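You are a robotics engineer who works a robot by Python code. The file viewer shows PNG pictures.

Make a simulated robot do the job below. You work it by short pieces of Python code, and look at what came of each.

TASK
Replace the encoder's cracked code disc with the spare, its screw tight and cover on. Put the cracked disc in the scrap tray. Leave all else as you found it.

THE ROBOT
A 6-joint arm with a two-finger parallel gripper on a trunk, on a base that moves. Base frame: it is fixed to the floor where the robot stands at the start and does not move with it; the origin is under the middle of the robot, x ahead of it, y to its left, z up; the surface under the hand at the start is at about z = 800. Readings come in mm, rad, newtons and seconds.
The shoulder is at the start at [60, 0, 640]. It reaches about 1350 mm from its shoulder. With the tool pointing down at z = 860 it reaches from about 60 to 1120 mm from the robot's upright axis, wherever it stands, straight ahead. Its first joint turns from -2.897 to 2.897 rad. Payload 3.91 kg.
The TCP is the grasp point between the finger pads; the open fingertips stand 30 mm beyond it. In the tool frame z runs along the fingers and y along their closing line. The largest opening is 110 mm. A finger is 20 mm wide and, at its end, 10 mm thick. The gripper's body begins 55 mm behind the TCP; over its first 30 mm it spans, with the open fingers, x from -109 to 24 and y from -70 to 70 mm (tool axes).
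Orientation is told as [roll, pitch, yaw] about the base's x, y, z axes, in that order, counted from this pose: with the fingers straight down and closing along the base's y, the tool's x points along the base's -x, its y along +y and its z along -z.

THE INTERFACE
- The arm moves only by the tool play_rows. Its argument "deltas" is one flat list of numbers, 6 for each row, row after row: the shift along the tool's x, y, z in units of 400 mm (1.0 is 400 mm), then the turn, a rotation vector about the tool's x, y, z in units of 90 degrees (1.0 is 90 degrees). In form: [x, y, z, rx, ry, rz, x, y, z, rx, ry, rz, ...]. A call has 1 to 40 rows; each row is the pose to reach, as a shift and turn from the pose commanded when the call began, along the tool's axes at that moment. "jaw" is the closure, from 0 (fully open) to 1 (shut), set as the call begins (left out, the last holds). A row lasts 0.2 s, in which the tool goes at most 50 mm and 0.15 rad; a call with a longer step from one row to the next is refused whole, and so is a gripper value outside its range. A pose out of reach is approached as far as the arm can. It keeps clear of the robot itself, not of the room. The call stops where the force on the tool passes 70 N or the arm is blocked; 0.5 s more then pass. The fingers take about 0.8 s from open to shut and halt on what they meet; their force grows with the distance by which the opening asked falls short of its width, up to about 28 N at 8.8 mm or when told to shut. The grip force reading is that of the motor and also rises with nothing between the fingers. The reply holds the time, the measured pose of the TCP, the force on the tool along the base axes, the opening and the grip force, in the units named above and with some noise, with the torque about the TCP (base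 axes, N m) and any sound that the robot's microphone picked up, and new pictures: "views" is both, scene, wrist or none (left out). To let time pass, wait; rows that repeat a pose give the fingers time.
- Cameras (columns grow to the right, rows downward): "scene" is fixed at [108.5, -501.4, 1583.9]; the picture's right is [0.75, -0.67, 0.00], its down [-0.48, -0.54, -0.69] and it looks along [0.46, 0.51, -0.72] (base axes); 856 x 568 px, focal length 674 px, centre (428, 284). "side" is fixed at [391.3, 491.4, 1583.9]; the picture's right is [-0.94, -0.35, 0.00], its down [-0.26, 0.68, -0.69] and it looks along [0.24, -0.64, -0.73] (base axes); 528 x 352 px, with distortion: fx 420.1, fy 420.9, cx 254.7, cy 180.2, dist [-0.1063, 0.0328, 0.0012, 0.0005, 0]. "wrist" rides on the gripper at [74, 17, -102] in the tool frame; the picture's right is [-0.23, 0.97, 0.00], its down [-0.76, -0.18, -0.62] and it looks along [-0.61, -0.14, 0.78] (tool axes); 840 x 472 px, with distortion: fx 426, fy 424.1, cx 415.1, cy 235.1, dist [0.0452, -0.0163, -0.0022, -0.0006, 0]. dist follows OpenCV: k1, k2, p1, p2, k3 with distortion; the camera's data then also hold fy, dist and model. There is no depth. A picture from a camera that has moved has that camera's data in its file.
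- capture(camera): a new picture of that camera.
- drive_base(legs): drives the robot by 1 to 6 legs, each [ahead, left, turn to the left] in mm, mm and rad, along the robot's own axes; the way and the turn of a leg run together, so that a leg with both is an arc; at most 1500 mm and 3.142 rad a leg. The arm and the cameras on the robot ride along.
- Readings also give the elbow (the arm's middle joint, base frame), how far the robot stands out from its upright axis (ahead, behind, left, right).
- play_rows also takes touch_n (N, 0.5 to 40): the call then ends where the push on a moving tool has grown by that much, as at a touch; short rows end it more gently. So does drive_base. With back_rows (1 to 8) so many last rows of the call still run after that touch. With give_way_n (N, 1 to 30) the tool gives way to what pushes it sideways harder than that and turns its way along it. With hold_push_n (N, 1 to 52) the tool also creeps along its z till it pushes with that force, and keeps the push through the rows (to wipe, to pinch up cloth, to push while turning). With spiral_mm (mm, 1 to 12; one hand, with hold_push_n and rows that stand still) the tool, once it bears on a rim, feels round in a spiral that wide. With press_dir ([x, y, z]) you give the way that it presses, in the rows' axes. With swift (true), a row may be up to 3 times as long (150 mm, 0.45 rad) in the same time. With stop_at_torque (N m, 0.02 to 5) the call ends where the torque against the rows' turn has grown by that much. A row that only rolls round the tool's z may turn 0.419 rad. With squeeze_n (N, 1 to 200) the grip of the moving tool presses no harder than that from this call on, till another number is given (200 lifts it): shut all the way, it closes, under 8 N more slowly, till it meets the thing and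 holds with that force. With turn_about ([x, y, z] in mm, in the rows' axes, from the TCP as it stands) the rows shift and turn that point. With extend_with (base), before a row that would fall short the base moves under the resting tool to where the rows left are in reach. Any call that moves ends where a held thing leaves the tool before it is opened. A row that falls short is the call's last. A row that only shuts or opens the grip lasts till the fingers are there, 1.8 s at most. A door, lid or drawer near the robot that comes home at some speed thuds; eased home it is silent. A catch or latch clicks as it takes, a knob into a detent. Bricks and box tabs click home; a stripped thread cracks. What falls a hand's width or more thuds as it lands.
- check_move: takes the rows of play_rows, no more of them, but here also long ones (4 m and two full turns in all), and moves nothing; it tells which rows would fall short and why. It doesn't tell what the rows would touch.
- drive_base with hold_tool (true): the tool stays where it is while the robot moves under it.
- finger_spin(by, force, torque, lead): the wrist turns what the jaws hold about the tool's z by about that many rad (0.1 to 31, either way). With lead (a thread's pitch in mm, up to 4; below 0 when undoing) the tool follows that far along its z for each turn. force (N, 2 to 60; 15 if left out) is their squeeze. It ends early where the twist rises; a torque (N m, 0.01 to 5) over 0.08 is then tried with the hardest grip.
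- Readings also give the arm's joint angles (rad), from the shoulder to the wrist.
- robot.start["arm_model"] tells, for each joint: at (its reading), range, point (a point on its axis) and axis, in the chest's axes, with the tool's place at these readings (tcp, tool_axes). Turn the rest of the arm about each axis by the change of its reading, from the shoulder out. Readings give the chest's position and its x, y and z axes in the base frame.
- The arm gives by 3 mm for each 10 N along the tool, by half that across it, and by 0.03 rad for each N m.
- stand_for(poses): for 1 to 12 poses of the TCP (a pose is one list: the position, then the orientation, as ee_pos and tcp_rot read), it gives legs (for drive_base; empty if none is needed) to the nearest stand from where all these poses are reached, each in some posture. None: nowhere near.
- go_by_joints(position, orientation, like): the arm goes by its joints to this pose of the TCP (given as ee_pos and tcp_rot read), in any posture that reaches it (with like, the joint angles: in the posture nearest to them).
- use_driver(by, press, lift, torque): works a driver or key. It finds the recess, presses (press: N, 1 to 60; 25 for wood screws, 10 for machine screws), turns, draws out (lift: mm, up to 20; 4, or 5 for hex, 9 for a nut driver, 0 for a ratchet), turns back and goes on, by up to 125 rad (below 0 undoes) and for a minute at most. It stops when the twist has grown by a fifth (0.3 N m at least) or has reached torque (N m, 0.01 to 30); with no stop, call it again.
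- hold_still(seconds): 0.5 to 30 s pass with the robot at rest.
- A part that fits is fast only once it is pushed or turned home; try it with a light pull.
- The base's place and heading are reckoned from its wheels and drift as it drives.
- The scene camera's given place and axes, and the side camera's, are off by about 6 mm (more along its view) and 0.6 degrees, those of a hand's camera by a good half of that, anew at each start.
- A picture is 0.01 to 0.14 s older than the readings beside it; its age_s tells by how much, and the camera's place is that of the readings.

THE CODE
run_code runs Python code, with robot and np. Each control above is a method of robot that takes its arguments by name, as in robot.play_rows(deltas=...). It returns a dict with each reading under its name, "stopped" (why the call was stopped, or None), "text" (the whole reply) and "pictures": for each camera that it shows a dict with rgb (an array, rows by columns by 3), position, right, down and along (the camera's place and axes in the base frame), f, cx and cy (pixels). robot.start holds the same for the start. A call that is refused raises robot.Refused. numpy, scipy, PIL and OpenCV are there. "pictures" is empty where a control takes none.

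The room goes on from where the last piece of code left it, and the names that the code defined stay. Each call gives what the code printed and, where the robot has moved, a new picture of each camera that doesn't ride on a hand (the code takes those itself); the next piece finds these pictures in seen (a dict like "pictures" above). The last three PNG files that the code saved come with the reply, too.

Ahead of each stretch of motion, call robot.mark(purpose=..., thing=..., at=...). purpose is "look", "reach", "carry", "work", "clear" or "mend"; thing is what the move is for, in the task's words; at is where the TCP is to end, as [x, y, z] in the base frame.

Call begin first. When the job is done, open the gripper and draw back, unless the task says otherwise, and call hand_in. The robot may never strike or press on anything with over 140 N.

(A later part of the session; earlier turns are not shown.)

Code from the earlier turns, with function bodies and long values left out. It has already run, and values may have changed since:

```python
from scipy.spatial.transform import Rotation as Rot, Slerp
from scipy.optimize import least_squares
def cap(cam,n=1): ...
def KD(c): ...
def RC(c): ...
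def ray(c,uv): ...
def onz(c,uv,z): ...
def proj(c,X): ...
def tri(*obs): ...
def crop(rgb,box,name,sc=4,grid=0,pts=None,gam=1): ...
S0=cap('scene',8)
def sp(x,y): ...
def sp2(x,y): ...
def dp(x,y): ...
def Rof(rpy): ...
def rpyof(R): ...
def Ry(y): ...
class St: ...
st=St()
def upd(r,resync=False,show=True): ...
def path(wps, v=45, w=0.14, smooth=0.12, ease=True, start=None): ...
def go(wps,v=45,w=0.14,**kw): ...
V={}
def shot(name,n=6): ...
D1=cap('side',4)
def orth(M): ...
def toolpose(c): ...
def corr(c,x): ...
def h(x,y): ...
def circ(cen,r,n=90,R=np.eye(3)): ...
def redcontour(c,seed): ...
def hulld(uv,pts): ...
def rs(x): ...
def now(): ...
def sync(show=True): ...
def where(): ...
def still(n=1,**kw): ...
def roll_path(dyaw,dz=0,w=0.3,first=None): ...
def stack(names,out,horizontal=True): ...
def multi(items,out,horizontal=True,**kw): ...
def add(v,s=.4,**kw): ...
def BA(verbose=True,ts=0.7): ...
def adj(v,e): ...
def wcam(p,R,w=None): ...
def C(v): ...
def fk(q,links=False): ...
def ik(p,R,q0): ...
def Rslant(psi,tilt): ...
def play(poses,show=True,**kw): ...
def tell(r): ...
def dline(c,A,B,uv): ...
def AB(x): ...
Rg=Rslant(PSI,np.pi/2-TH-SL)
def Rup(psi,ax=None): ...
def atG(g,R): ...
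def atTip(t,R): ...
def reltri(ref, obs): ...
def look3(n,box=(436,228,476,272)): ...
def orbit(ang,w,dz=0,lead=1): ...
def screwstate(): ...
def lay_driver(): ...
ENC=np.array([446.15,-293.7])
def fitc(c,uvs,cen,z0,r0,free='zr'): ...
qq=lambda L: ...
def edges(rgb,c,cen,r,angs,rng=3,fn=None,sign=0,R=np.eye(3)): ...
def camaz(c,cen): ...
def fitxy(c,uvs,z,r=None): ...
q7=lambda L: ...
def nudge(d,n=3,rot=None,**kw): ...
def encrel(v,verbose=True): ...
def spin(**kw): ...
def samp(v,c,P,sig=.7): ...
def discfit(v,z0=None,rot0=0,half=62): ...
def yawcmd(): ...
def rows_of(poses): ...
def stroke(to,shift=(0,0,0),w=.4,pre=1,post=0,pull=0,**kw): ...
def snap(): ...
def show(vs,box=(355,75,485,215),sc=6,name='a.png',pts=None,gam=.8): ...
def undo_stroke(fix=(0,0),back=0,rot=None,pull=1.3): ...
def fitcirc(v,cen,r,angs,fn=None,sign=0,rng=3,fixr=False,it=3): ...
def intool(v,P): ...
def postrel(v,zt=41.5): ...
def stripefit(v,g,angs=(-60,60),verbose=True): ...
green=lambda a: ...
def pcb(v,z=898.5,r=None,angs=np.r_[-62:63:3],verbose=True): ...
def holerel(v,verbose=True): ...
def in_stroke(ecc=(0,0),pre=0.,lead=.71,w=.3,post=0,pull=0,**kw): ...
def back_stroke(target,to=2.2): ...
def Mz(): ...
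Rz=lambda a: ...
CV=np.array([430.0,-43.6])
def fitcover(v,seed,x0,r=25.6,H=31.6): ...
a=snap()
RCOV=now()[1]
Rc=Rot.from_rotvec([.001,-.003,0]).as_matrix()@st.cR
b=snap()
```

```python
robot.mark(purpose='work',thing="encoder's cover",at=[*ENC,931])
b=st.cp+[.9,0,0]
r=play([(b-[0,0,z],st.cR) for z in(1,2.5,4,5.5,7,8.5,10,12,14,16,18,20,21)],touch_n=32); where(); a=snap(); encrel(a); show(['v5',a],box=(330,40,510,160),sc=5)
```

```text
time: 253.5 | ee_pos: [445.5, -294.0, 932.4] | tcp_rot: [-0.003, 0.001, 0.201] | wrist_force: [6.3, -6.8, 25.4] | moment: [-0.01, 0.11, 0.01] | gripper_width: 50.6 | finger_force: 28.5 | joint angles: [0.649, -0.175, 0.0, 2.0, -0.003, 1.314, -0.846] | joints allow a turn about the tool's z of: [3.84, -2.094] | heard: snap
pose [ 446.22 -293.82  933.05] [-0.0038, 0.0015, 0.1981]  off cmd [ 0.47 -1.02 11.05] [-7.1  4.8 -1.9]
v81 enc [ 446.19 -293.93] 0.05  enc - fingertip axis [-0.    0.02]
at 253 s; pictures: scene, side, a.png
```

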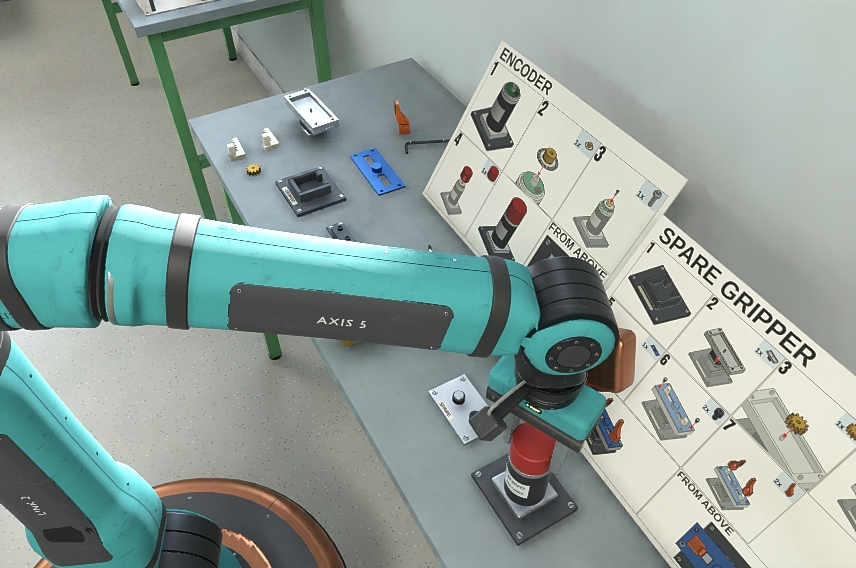

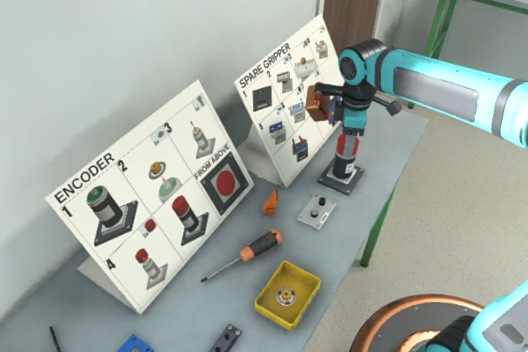

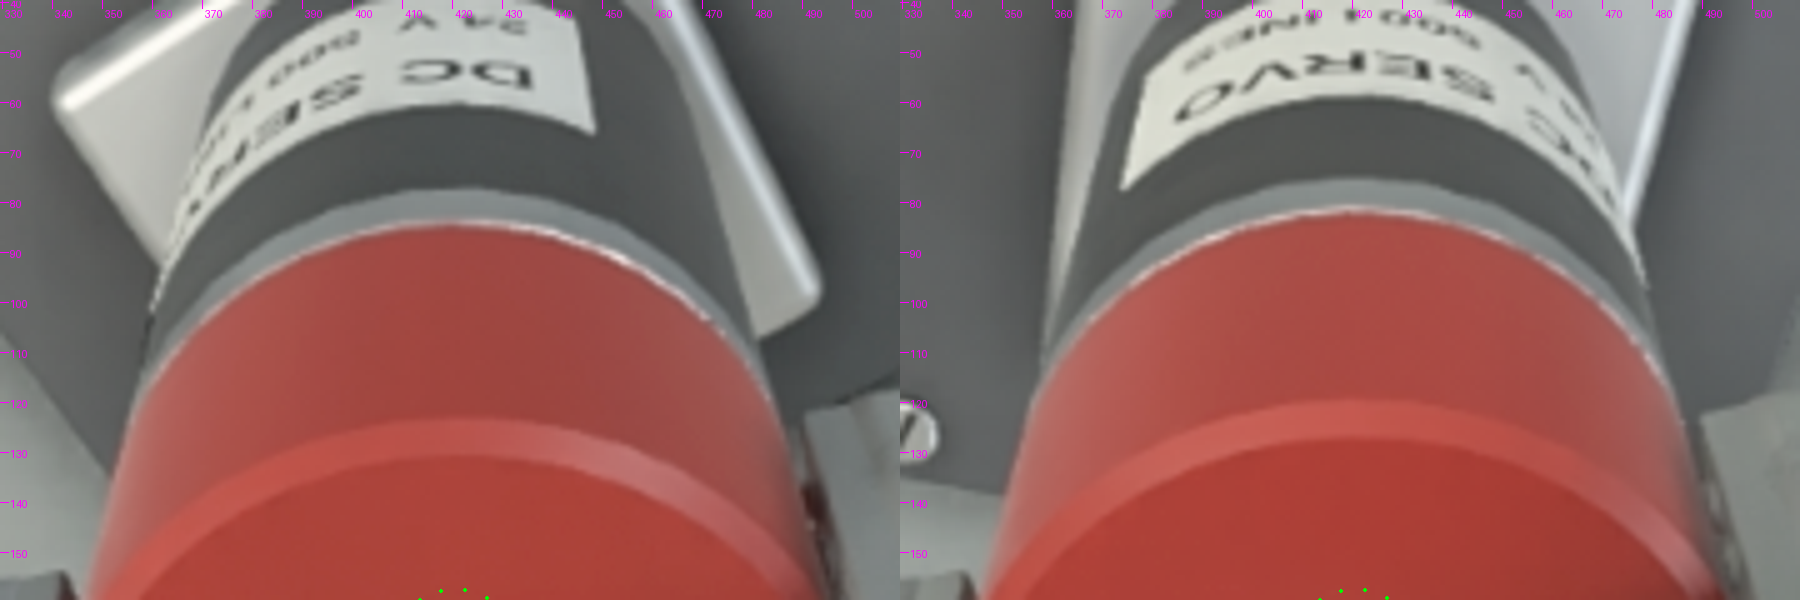

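```python
b=st.cp.copy()
r=play([(b+[0,0,z],st.cR) for z in(5,9,11,12.3,12.3,12.3,12.3)]); where(); a=snap()
f=r.get('mean force',r['wrist_force'])
if f[2]<-2 and not r.get('heard'):
    robot.mark(purpose='clear',thing="encoder's cover",at=[470,-190,1090])
    play([(st.cp-[0,0,1.5],st.cR)]*2,jaw=0.0,show=False)
    go([(st.cp+[0,0,65],st.cR),([470,-190,1090],st.cR)])
    V['SE']=cap('scene',10); V['DE']=cap('side',10)
    multi([(V[k]['rgb'],(470,410,585,550),6) for k in('S','SE')],'b.png')
    dS=np.abs(V['SE']['rgb'].astype(int)-S0['rgb']).clip(0,85).astype(np.uint8)*3; dD=np.abs(V['DE']['rgb'].astype(int)-D1['rgb']).clip(0,85).astype(np.uint8)*3
    multi([(dS,(0,0,856,568),1),(dD,(0,0,528,352),2)],'c.png')
show(['v81',a],box=(330,40,510,160),sc=4)
```

```text
time: 254.9 | ee_pos: [445.5, -294.0, 932.4] | tcp_rot: [-0.003, 0.001, 0.201] | wrist_force: [3.5, -7.2, -5.1] | mean force: [2.62, -7.32, -4.61] | moment: [-0.16, -0.05, 0.02] | gripper_width: 50.6 | finger_force: 27.8 | joint angles: [0.648, -0.178, 0.0, 2.002, -0.005, 1.314, -0.846] | joints allow a turn about the tool's z of: [3.84, -2.094]
pose [ 446.18 -293.85  933.02] [-0.004, 0.002, 0.1981]  off cmd [ 0.43 -1.05 -1.28] [-7.3  5.2 -1.9]
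time: 257.5 | ee_pos: [470.0, -186.9, 1093.1] | tcp_rot: [0.005, 0.003, 0.202] | wrist_force: [-0.4, 0.2, -0.8] | moment: [0.01, -0.01, 0.01] | gripper_width: 110.1 | finger_force: 0.0 | joint angles: [0.431, -0.239, 0.0, 1.761, 0.002, 1.623, -0.632] | joints allow a turn about the tool's z of: [3.491, -2.269]
at 257 s; pictures: scene, side, b.png, c.png, a.png
```

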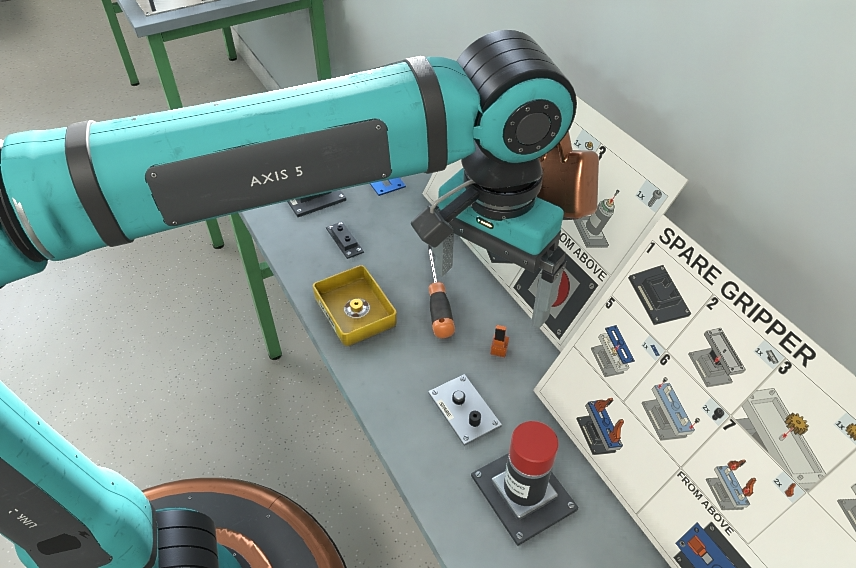

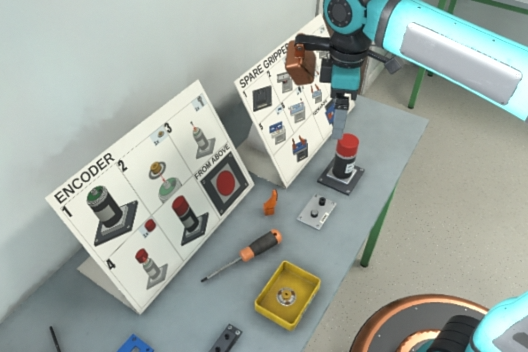

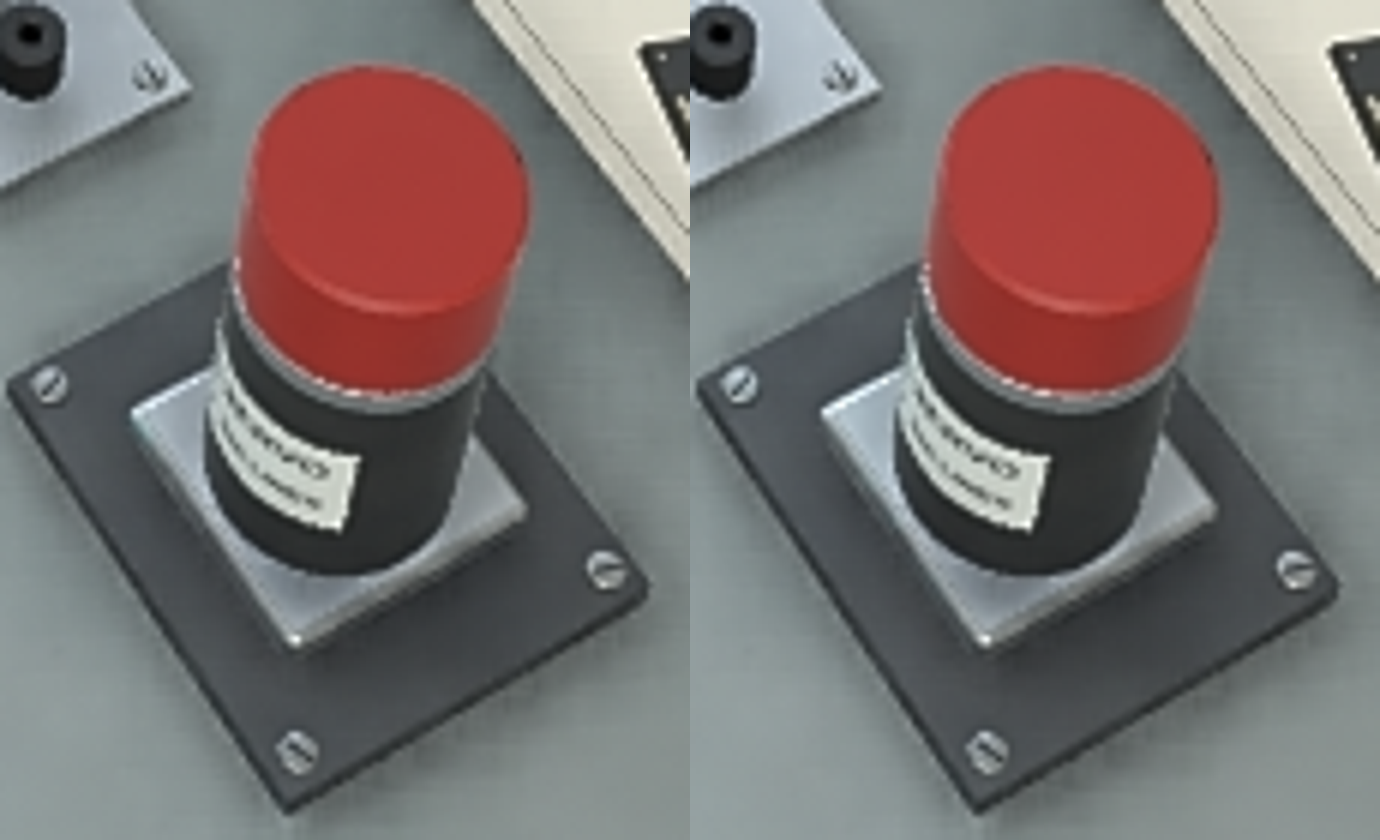

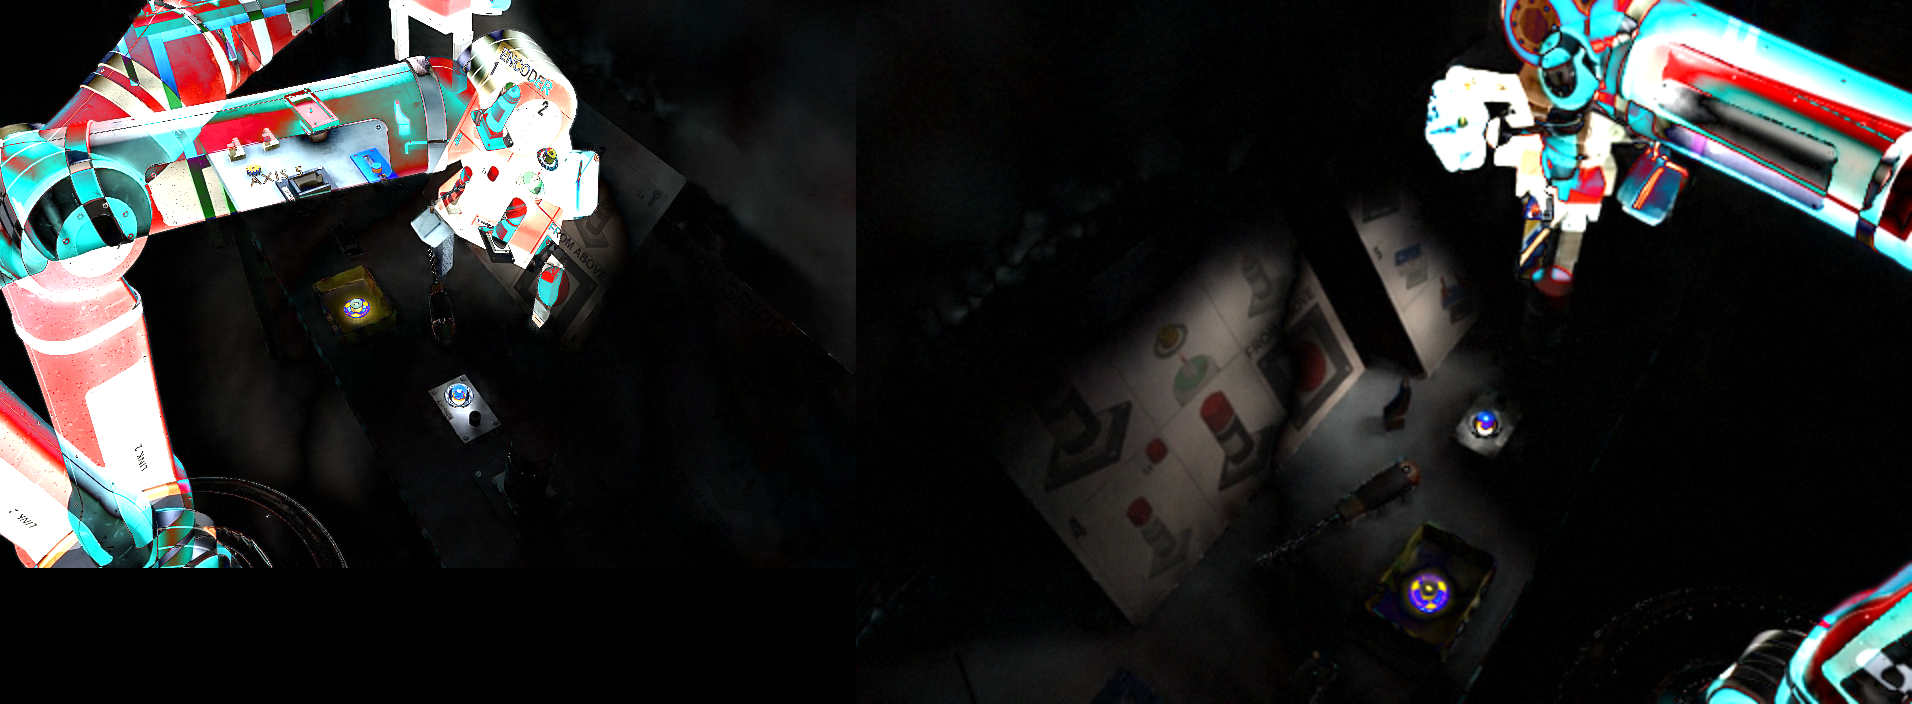

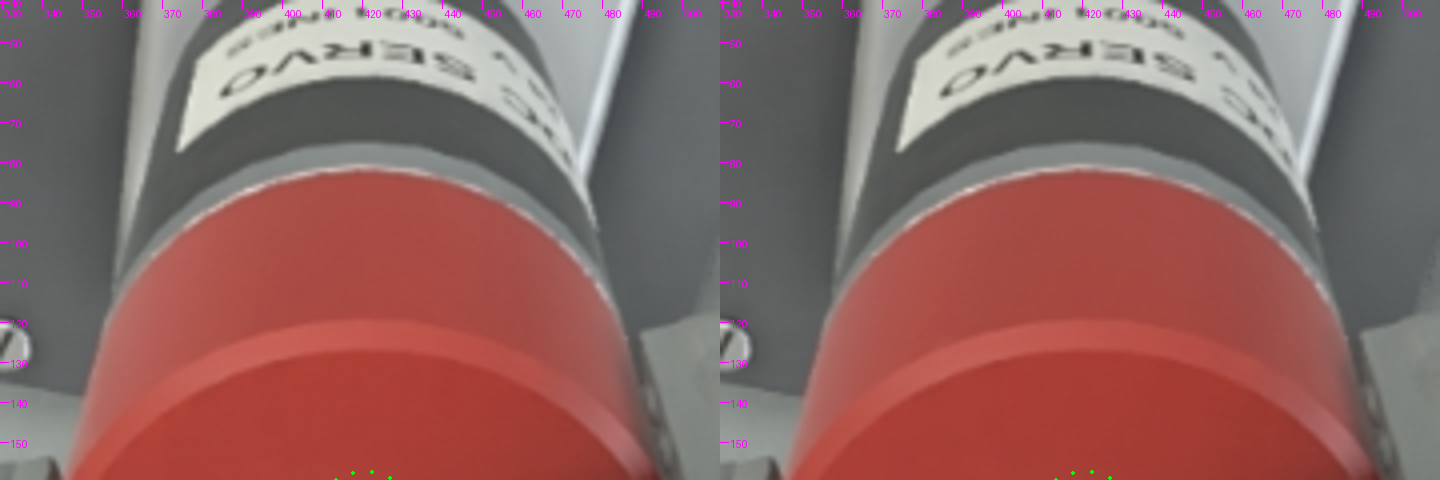

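Request:
hand_in()

```text
Handed in.
```

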